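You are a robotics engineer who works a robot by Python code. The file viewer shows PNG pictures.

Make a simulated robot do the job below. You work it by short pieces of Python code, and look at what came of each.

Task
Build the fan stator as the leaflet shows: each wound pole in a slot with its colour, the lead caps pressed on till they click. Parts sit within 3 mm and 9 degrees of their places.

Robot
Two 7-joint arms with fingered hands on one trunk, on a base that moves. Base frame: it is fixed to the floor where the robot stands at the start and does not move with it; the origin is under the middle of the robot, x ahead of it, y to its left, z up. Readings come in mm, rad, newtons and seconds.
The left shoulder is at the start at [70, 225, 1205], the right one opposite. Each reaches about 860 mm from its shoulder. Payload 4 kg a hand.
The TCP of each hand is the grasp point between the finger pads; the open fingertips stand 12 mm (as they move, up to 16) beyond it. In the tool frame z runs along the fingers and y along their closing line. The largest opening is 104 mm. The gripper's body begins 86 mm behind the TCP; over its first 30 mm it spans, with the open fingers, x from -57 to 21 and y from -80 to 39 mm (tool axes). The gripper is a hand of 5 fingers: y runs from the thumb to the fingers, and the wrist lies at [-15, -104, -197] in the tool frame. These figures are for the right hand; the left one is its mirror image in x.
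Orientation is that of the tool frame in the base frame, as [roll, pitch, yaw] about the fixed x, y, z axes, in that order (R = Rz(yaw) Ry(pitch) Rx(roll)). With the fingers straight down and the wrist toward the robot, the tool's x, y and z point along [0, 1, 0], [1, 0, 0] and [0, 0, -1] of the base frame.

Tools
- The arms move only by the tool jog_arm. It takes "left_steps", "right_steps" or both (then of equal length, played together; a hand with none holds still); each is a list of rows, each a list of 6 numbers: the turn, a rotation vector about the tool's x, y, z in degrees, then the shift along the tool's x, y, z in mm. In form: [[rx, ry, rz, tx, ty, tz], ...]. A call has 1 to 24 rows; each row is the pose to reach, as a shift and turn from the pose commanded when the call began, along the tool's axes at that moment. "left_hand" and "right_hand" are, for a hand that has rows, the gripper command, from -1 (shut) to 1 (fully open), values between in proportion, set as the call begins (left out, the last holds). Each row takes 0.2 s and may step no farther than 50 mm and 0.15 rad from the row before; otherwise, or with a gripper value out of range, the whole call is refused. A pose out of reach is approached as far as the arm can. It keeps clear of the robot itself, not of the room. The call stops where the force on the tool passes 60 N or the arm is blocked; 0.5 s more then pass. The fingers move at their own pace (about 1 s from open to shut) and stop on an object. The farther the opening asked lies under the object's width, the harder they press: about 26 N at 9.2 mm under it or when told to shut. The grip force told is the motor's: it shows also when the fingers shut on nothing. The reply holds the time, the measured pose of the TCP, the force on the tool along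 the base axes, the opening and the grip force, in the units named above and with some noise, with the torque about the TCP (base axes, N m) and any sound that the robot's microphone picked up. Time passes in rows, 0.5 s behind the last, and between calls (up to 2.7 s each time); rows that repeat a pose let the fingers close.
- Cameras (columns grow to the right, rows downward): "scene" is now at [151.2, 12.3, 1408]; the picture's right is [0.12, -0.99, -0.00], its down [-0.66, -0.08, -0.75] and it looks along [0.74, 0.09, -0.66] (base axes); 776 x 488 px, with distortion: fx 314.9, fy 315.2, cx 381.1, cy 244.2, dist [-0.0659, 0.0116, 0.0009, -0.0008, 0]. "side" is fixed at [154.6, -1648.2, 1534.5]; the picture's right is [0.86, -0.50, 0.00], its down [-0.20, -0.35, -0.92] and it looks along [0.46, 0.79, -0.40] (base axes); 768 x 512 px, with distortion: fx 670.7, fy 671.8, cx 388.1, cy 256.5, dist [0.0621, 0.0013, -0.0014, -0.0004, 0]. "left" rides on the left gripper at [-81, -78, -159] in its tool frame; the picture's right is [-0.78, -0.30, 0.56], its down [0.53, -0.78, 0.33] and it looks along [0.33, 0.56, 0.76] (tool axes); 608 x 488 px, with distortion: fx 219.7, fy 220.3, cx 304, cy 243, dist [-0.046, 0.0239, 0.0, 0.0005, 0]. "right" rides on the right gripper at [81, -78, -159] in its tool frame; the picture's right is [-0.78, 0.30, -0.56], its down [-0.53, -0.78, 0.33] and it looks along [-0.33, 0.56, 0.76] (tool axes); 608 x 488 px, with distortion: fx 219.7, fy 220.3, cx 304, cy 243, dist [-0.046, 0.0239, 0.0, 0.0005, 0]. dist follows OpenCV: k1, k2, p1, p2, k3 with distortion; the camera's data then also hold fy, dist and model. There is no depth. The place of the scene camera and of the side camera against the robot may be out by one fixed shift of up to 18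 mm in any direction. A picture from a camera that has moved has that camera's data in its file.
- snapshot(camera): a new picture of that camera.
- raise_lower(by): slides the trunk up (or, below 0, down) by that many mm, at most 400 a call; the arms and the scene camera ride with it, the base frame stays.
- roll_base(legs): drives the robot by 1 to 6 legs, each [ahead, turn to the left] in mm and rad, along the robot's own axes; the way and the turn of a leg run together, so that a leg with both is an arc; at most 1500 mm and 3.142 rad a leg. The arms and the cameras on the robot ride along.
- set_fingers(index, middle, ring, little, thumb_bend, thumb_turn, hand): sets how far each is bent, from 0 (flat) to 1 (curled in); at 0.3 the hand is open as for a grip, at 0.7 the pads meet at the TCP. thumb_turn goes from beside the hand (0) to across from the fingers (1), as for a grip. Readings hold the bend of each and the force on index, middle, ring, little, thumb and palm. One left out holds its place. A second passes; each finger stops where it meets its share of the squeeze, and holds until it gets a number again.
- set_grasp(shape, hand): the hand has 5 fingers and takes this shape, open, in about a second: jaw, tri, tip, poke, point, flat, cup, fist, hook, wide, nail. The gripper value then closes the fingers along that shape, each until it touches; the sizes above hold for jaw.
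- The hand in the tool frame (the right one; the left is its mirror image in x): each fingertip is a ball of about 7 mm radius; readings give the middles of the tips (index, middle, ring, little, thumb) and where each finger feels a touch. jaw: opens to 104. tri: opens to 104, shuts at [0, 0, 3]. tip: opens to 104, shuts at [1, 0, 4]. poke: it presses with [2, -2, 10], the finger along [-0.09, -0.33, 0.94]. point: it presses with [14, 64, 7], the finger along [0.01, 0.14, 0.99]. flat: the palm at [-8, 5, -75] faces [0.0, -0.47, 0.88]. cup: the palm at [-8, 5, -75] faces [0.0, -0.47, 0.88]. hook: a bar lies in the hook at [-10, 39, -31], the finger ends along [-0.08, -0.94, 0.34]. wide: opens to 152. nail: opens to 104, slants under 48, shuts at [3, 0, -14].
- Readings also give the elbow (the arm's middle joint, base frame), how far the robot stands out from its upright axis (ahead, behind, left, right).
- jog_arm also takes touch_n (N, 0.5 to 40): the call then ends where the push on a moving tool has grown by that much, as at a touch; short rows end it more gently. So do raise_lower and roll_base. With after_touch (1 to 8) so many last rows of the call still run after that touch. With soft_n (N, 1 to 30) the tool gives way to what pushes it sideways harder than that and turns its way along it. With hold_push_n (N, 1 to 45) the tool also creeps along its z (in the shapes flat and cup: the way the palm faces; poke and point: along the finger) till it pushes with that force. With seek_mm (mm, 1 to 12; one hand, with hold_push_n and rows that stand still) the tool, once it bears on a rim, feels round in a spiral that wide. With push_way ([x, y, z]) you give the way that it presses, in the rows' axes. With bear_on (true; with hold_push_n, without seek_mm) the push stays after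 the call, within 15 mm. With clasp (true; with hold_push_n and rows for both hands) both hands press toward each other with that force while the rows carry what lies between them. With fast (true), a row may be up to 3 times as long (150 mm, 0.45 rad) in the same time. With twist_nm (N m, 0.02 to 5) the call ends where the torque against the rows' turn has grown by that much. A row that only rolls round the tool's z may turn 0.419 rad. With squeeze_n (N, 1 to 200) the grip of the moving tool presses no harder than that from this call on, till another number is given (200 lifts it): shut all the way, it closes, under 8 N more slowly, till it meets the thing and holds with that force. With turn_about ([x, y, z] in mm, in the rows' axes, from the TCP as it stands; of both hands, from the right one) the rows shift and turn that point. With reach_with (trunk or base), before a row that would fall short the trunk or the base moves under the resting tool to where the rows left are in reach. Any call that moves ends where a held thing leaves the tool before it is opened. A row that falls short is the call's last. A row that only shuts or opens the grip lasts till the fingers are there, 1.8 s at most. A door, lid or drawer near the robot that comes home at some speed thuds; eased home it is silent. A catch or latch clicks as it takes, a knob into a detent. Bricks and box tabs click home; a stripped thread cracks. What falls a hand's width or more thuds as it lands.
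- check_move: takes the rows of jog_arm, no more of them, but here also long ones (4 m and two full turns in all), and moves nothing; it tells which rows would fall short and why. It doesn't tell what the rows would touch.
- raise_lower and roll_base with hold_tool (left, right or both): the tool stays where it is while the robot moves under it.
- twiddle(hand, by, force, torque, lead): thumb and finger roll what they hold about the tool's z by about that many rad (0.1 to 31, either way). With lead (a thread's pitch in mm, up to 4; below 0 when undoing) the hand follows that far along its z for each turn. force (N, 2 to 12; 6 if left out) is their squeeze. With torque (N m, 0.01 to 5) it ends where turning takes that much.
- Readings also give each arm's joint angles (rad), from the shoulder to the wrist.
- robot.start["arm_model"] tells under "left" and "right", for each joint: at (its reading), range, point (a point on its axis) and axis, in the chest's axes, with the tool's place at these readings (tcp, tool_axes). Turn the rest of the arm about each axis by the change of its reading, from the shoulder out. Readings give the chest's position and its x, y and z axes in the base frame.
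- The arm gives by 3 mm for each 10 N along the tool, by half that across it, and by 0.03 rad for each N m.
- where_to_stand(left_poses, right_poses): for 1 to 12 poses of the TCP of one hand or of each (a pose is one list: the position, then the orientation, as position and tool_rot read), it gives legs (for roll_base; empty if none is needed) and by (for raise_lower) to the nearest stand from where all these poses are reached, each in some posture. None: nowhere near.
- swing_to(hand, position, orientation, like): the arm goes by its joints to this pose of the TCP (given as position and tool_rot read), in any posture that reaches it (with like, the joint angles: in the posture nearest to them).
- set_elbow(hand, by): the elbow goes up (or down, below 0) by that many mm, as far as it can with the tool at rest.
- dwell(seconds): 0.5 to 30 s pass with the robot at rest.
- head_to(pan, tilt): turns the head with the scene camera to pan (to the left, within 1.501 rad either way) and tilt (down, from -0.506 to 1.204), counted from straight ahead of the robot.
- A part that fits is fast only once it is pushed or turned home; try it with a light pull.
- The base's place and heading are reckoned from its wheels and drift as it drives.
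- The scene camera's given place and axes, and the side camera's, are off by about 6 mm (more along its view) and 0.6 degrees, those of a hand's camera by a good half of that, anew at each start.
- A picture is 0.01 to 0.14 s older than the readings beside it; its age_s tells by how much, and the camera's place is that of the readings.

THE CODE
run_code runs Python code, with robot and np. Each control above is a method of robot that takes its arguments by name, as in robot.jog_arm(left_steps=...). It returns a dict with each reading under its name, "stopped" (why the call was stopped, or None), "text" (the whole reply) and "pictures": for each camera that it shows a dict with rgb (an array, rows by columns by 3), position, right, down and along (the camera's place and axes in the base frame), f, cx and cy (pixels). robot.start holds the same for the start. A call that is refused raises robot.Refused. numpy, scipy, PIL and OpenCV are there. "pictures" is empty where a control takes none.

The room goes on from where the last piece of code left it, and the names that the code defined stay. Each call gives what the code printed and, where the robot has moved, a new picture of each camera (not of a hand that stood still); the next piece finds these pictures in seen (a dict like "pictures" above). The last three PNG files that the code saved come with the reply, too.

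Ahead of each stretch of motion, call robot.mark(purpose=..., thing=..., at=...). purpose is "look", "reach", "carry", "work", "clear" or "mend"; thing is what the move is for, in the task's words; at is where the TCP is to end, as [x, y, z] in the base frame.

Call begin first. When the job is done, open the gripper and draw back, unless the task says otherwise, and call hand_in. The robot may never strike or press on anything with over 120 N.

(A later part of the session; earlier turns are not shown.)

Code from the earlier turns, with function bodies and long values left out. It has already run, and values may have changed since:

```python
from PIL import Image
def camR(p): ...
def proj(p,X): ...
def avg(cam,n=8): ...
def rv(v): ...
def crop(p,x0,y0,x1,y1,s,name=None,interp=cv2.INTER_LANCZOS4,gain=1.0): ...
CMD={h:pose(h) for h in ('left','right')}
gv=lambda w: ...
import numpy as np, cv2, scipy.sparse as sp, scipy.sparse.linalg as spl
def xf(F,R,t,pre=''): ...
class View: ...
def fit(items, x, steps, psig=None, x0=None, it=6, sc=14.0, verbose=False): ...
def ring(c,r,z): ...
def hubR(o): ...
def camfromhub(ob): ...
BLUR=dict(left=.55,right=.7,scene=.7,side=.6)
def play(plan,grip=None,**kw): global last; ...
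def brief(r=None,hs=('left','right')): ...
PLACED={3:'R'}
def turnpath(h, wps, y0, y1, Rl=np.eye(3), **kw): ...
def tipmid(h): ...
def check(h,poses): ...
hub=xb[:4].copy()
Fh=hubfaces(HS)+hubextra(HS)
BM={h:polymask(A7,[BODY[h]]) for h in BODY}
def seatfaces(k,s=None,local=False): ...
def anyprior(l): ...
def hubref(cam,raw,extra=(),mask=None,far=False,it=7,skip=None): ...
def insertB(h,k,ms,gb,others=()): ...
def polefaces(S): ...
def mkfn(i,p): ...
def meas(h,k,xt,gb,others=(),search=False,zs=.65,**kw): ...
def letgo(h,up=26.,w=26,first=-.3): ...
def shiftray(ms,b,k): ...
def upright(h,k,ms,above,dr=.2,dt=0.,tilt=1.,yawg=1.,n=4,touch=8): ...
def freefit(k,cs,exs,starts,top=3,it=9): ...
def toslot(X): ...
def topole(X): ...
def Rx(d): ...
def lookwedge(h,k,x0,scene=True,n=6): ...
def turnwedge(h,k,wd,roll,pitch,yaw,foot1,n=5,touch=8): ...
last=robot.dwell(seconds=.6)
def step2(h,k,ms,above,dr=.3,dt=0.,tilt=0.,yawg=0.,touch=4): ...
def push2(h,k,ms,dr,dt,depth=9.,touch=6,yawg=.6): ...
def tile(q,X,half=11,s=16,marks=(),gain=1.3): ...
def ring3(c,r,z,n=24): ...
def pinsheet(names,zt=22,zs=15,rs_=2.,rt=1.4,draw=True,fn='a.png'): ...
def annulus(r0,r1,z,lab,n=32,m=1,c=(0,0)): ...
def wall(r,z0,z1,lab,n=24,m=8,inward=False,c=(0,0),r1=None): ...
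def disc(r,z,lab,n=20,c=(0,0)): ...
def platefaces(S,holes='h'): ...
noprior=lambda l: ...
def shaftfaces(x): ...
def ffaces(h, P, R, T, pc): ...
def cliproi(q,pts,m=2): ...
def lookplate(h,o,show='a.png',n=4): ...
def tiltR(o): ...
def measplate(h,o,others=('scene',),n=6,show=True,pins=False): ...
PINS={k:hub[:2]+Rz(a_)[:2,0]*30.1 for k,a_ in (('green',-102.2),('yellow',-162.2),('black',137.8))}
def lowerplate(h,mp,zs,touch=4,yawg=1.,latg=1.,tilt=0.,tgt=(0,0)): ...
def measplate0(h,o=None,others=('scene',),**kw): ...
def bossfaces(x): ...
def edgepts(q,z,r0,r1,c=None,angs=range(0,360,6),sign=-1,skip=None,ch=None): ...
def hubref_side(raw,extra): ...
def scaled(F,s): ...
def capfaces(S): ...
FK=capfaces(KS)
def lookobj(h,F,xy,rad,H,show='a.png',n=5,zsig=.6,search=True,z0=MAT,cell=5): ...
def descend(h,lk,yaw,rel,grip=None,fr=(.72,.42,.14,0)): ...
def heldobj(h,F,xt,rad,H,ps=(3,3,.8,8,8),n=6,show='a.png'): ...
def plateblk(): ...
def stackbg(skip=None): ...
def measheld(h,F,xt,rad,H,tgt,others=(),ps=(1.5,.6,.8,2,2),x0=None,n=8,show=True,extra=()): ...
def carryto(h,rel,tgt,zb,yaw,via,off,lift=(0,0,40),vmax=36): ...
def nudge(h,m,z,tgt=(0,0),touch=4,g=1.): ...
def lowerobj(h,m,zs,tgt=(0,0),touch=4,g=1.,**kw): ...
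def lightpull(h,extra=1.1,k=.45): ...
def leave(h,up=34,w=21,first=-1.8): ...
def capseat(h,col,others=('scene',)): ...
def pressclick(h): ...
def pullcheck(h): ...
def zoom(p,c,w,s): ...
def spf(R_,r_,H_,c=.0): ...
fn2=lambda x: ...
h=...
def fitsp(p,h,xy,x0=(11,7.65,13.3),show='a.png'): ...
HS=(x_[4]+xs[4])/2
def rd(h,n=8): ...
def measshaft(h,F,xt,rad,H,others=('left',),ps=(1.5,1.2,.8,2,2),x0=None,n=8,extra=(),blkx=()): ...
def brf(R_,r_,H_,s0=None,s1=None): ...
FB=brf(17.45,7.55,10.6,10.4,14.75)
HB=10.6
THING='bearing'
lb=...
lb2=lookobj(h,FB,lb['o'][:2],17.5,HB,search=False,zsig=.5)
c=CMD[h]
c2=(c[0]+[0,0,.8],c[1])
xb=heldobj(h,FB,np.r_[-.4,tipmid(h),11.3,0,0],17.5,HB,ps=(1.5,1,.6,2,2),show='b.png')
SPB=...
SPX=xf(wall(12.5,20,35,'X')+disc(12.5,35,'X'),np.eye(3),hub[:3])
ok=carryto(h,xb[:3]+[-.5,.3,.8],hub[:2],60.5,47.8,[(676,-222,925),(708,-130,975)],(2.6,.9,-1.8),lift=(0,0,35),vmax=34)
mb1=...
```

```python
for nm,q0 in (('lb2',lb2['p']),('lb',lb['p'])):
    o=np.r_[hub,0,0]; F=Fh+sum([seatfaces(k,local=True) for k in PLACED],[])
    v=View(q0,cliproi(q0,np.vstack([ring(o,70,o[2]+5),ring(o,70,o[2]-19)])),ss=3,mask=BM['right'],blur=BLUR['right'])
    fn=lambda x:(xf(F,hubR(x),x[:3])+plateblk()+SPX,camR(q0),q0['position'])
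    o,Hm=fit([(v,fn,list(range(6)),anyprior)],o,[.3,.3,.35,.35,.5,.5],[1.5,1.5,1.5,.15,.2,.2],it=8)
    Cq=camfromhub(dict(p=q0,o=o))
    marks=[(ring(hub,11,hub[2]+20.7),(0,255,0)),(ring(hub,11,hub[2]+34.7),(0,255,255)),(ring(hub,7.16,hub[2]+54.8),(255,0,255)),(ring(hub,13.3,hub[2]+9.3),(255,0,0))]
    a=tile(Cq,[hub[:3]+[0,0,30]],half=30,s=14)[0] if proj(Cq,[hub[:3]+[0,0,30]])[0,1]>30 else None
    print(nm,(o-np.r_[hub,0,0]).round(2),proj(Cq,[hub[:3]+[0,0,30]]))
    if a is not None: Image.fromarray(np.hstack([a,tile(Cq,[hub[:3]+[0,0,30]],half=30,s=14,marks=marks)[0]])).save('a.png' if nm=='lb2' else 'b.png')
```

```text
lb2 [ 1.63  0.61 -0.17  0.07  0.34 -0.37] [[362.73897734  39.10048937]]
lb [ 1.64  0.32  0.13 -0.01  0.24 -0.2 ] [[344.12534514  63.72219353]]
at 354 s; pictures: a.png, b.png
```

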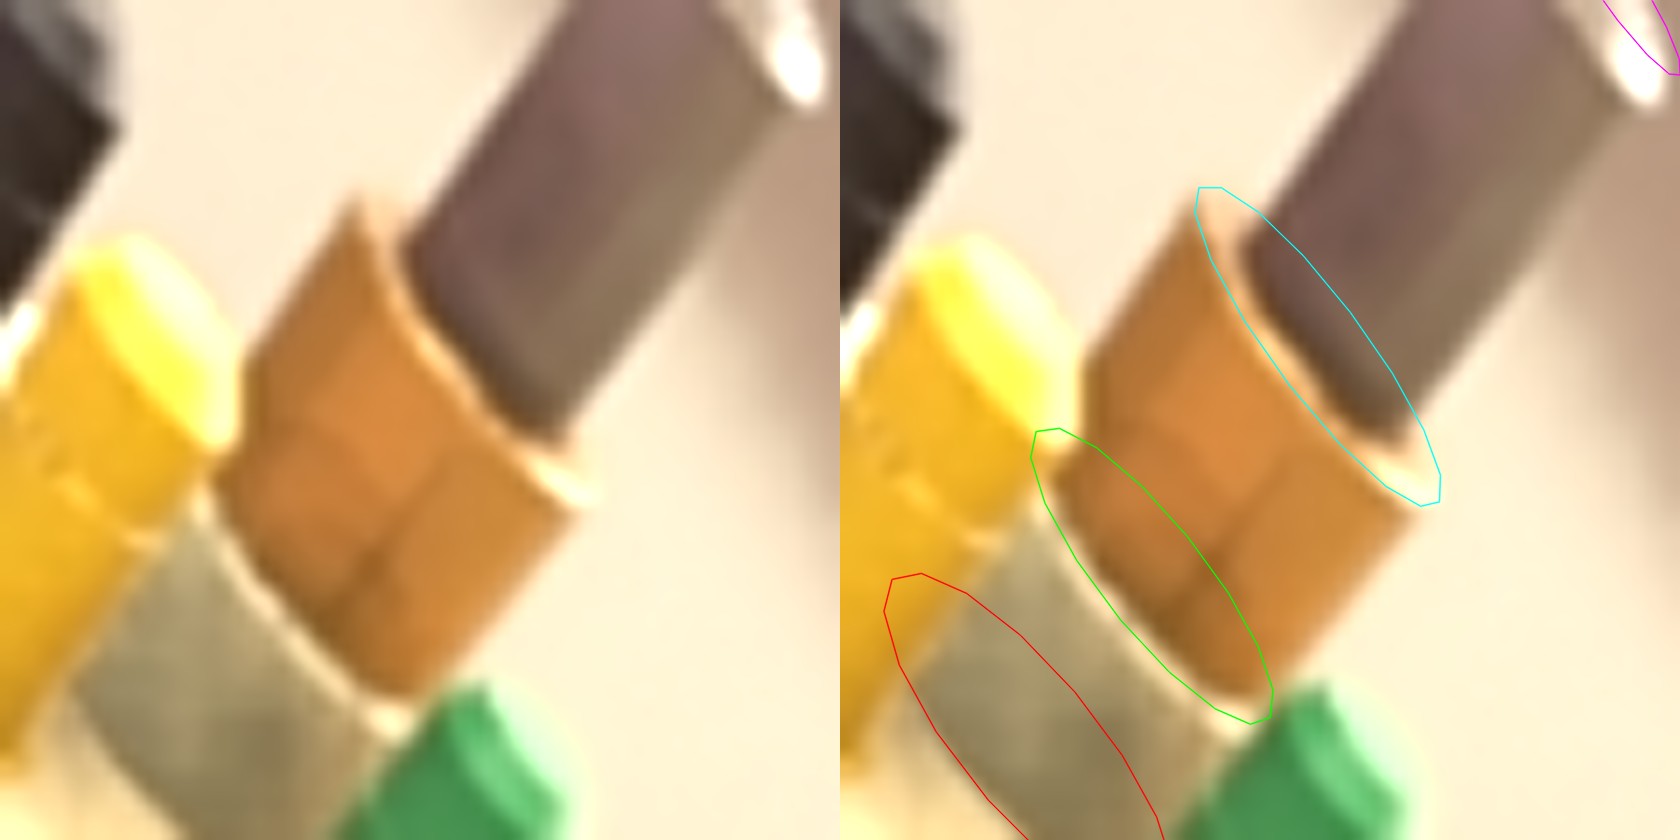

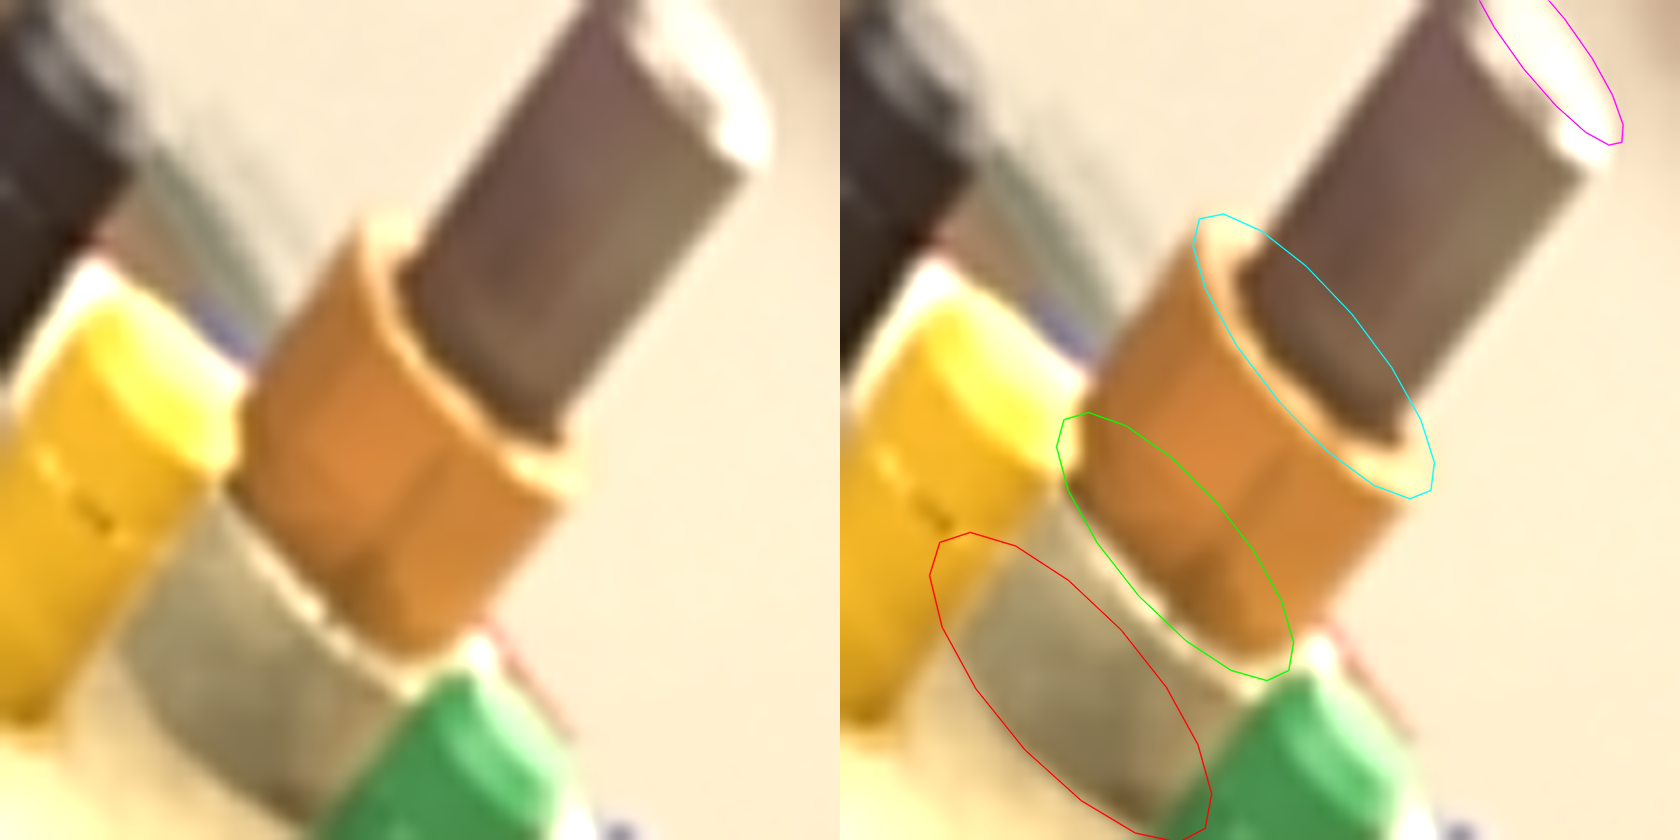

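```python
p0,R0=CMD[h]; tg=np.array([672,-275,950.])
first=[(p0+[0,0,z],R0) for z in (0,0,5,18)]
CMD[h]=first[-1]
pl=turnpath(h,[p0+[0,0,40],p0+[-18,-70,42],tg],47.8,44,np.eye(3),vmax=36,wmax=.14,blend=10); CMD[h]=(p0,R0); pl=first+pl
print(np.array([q[0]-np.r_[hub[:3]] for q in pl]).round(0))
tx=check(h,pl)['text']; print(len(pl),tx[:120])
if tx.startswith('every'):
    robot.mark(purpose='clear',thing=THING,at=[float(v) for v in tg])
    play({h:pl},{h:gv(46)}); brief(hs=['left','right']); print([l for l in last['text'].split('\n') if 'heard' in l])
```

```text
[[  -3.    0.   48.]
 [  -3.    0.   48.]
 [  -3.    0.   53.]
 [  -3.    0.   66.]
 [  -4.   -2.   85.]
 [ -12.  -34.   89.]
 [ -20.  -66.   90.]
 [ -28.  -97.   83.]
 [ -37. -128.   75.]
 [ -45. -159.   68.]
 [ -53. -190.   60.]
 [ -57. -203.   57.]]
  clearance sill, shaft (220.7, 23.3)
12 every row is in reach
right fingertips at the last pose, as now bent (base frame): [[690.0, -259.0, 944.0], [680.0, -281
t 358.0 left [759.8 116.5 960.7] yaw -29.3 F [-0.1, 0.6, -0.1] w 49.8 g 0.1 tips [-0.2, 32.4, 4.1] [-0.2, -33.0, 2.5]
t 358.0 right [ 675.1 -273.3  948.1] yaw 44.3 F [0.2, -1.4, 0.1] w 45.2 g 0.0 tips [0.2, 30.9, 4.6] [0.0, -30.5, 3.6]
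[]
at 358 s; pictures: scene, right, side
```

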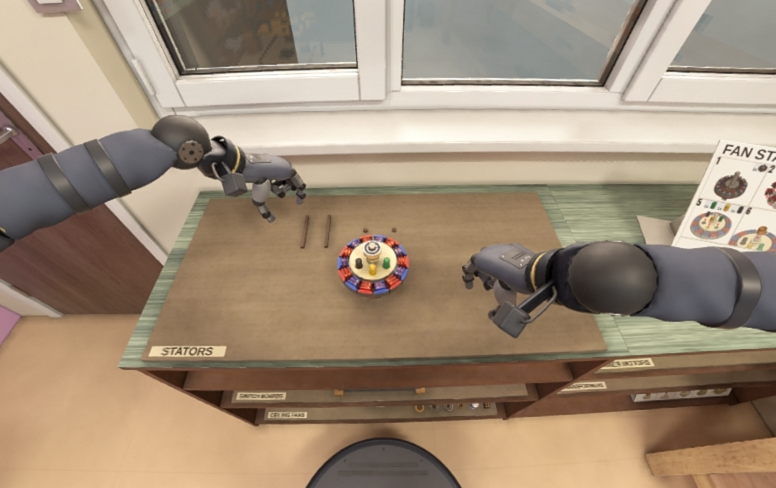

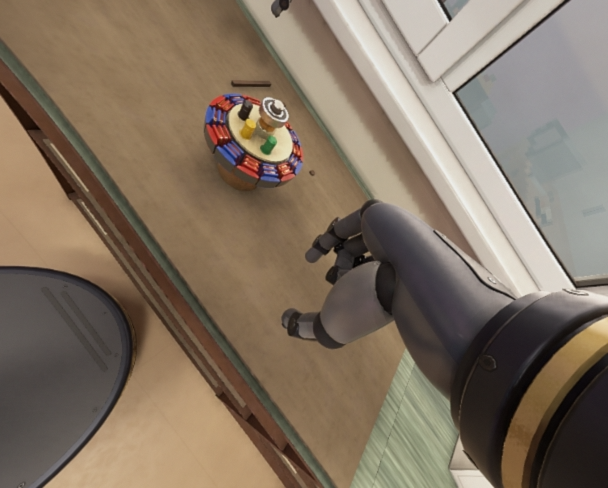

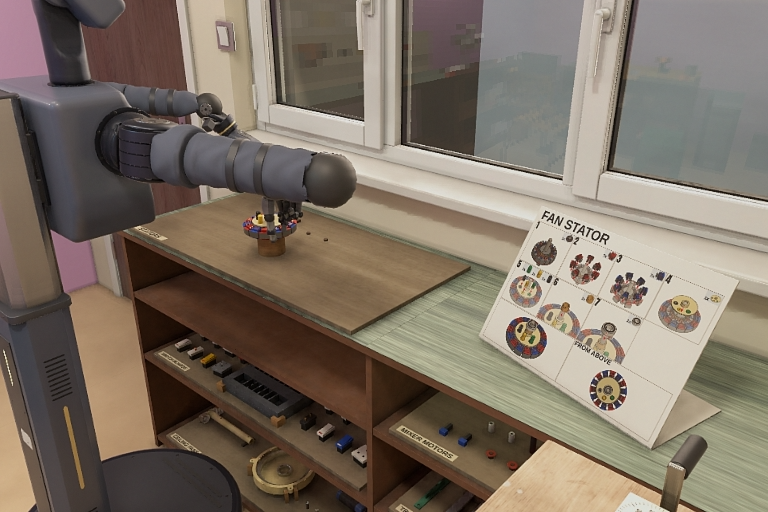

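```python
BX=xf(wall(20,33,48,'X')+disc(20,48,'X'),np.eye(3),hub[:3]); cs=[]
for c in ('left','right'):
    rw=avg(c,10); q,oq,_,vq=hubref(c,rw,plateblk()+SPX+BX); print(c,'hub err',(oq-np.r_[hub,0,0]).round(2),'cost %.2f'%vq.cost); cs.append((c,q))
def refit(F,o,rad,H,bg,ps=(2,2,3,4,4)):
    items=[]
    for nm,q in cs:
        v=View(q,cliproi(q,np.vstack([ring(o,rad+4,o[2]-2),ring(o,rad+4,o[2]+H)])),ss=5,cell=5,blur=BLUR[nm],mask=BM.get(nm))
        items.append((v,lambda x,q=q:(xf(F,rv(np.radians([x[3],x[4],0])),o+x[:3])+bg,camR(q),q['position']),list(range(5)),anyprior))
    return fit(items,np.zeros(5),[.25,.25,.25,1,1],ps,it=8,sc=20)[0]
print('bearing off its seat',refit(FB,hub[:3]+[0,0,34.7],17.5,HB,stackbg()+SPB).round(1))
BF=[(f[0],f[1],'Q'+f[2]) for f in xf(FB,np.eye(3),hub[:3]+[0,0,34.7])]
for k,c in PINS.items():
    bg=[f for f in stackbg() if not f[2].endswith(k)]+SPB+BF
    print(k,'cap off its seat',refit(FK,np.r_[c,hub[2]+9.5],6.2,20.4,bg).round(1))
ims=[]
for nm,q in cs:
    uv=proj(q,np.vstack([ring(hub,74,hub[2]+5),ring(hub,74,hub[2]-20),ring(hub,20,hub[2]+57)])); x0,y0=np.maximum(uv.min(0).astype(int)-4,0); x1,y1=uv.max(0).astype(int)+4
    s=900/(x1-x0); ims.append(crop(q,x0,y0,min(x1,608),y1,s,gain=1.15))
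Image.fromarray(ims[0]).save('a.png'); Image.fromarray(ims[1]).save('b.png')
sc_=avg('scene',10); sd_=avg('side',8)
Image.fromarray(np.hstack([crop(sc_,328,222,418,312,9),crop(sd_,570,352,645,427,10.8)[:810,:810]])).save('c.png')
```

```text
left hub err [-0.2  -0.49 -0.44  0.1   0.1  -0.4 ] cost 0.34
right hub err [ 1.27  0.92 -1.49 -0.02  0.09  0.05] cost 0.23
bearing off its seat [ 0.3  0.6  0.4  0.5 -0.6]
green cap off its seat [-0.1  0.5  0.7  0.9 -0.4]
yellow cap off its seat [ 1.3  0.9  0.5  2.5 -3.7]
black cap off its seat [-0.2 -0.5  0.2 -2.   0.3]
at 358 s; pictures: a.png, b.png, c.png
```

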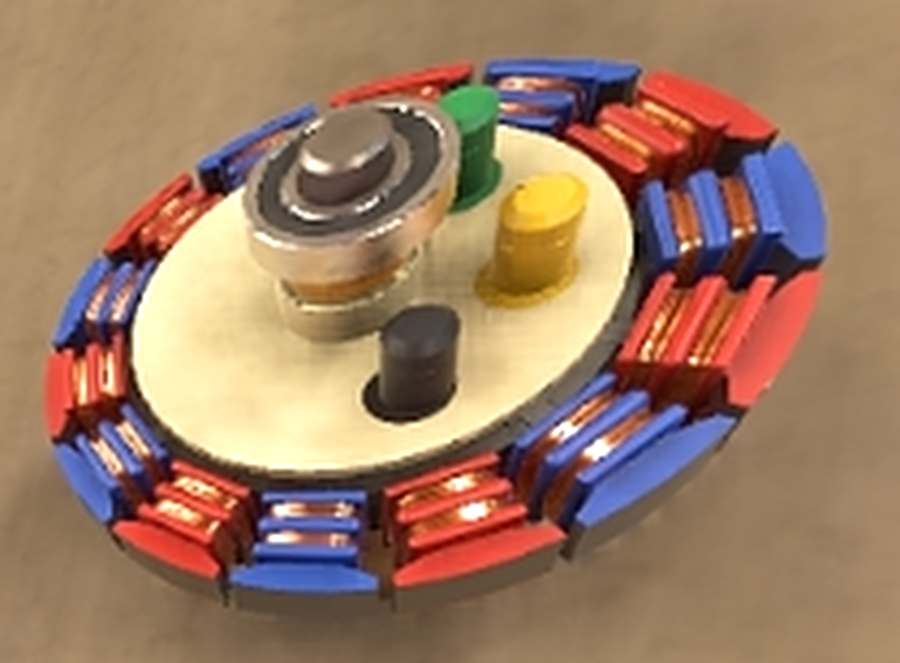

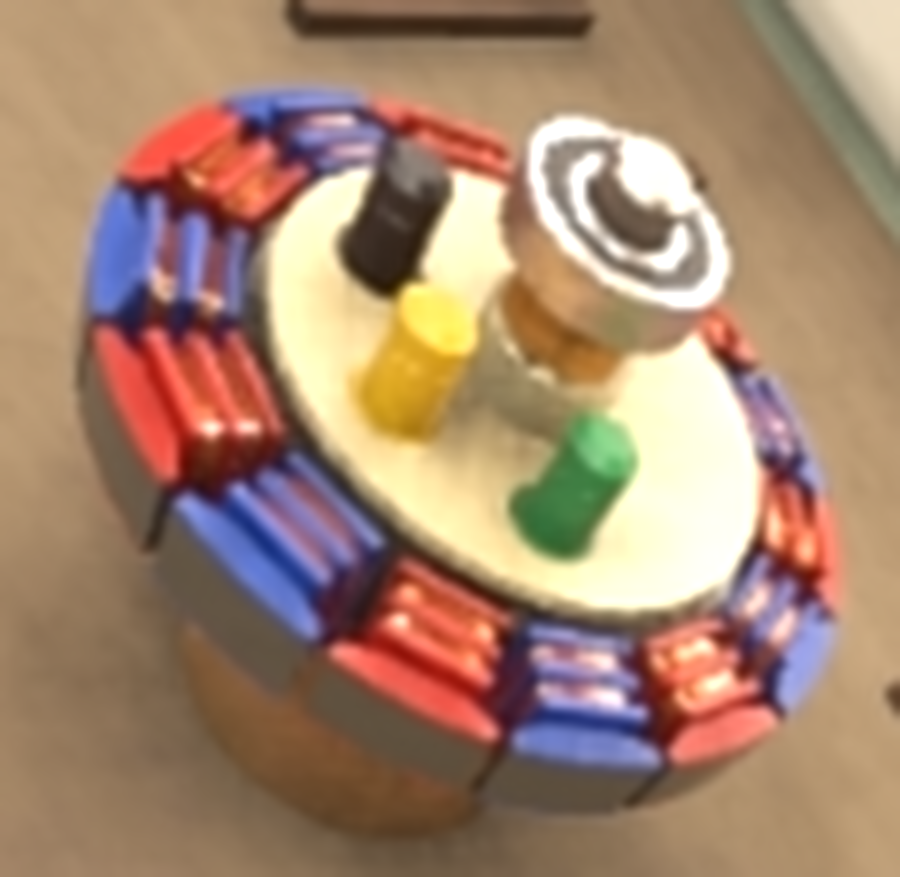

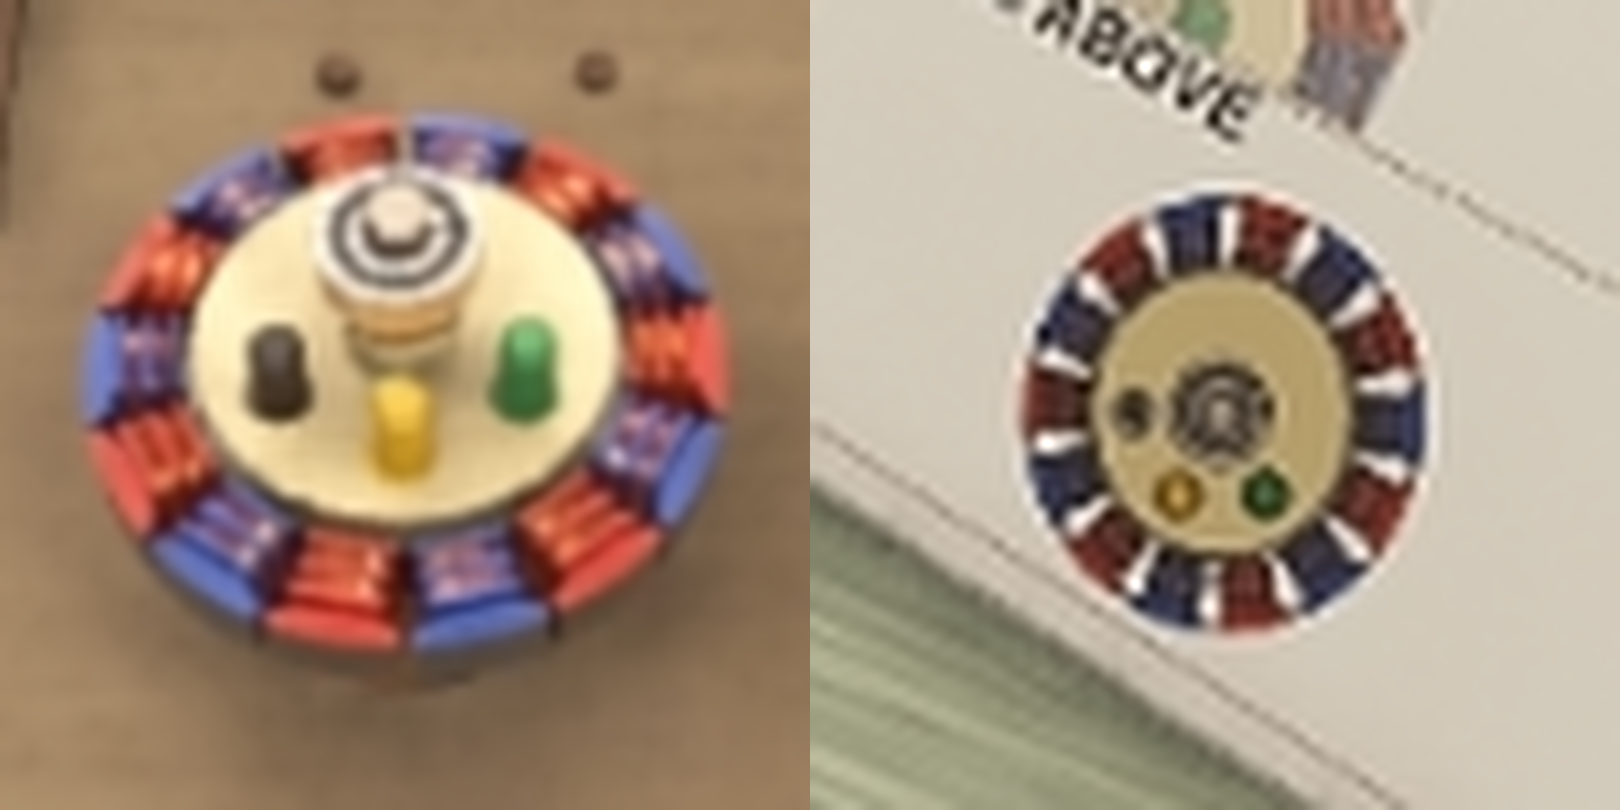

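Request:
hand_in()

```text
Handed in.
```

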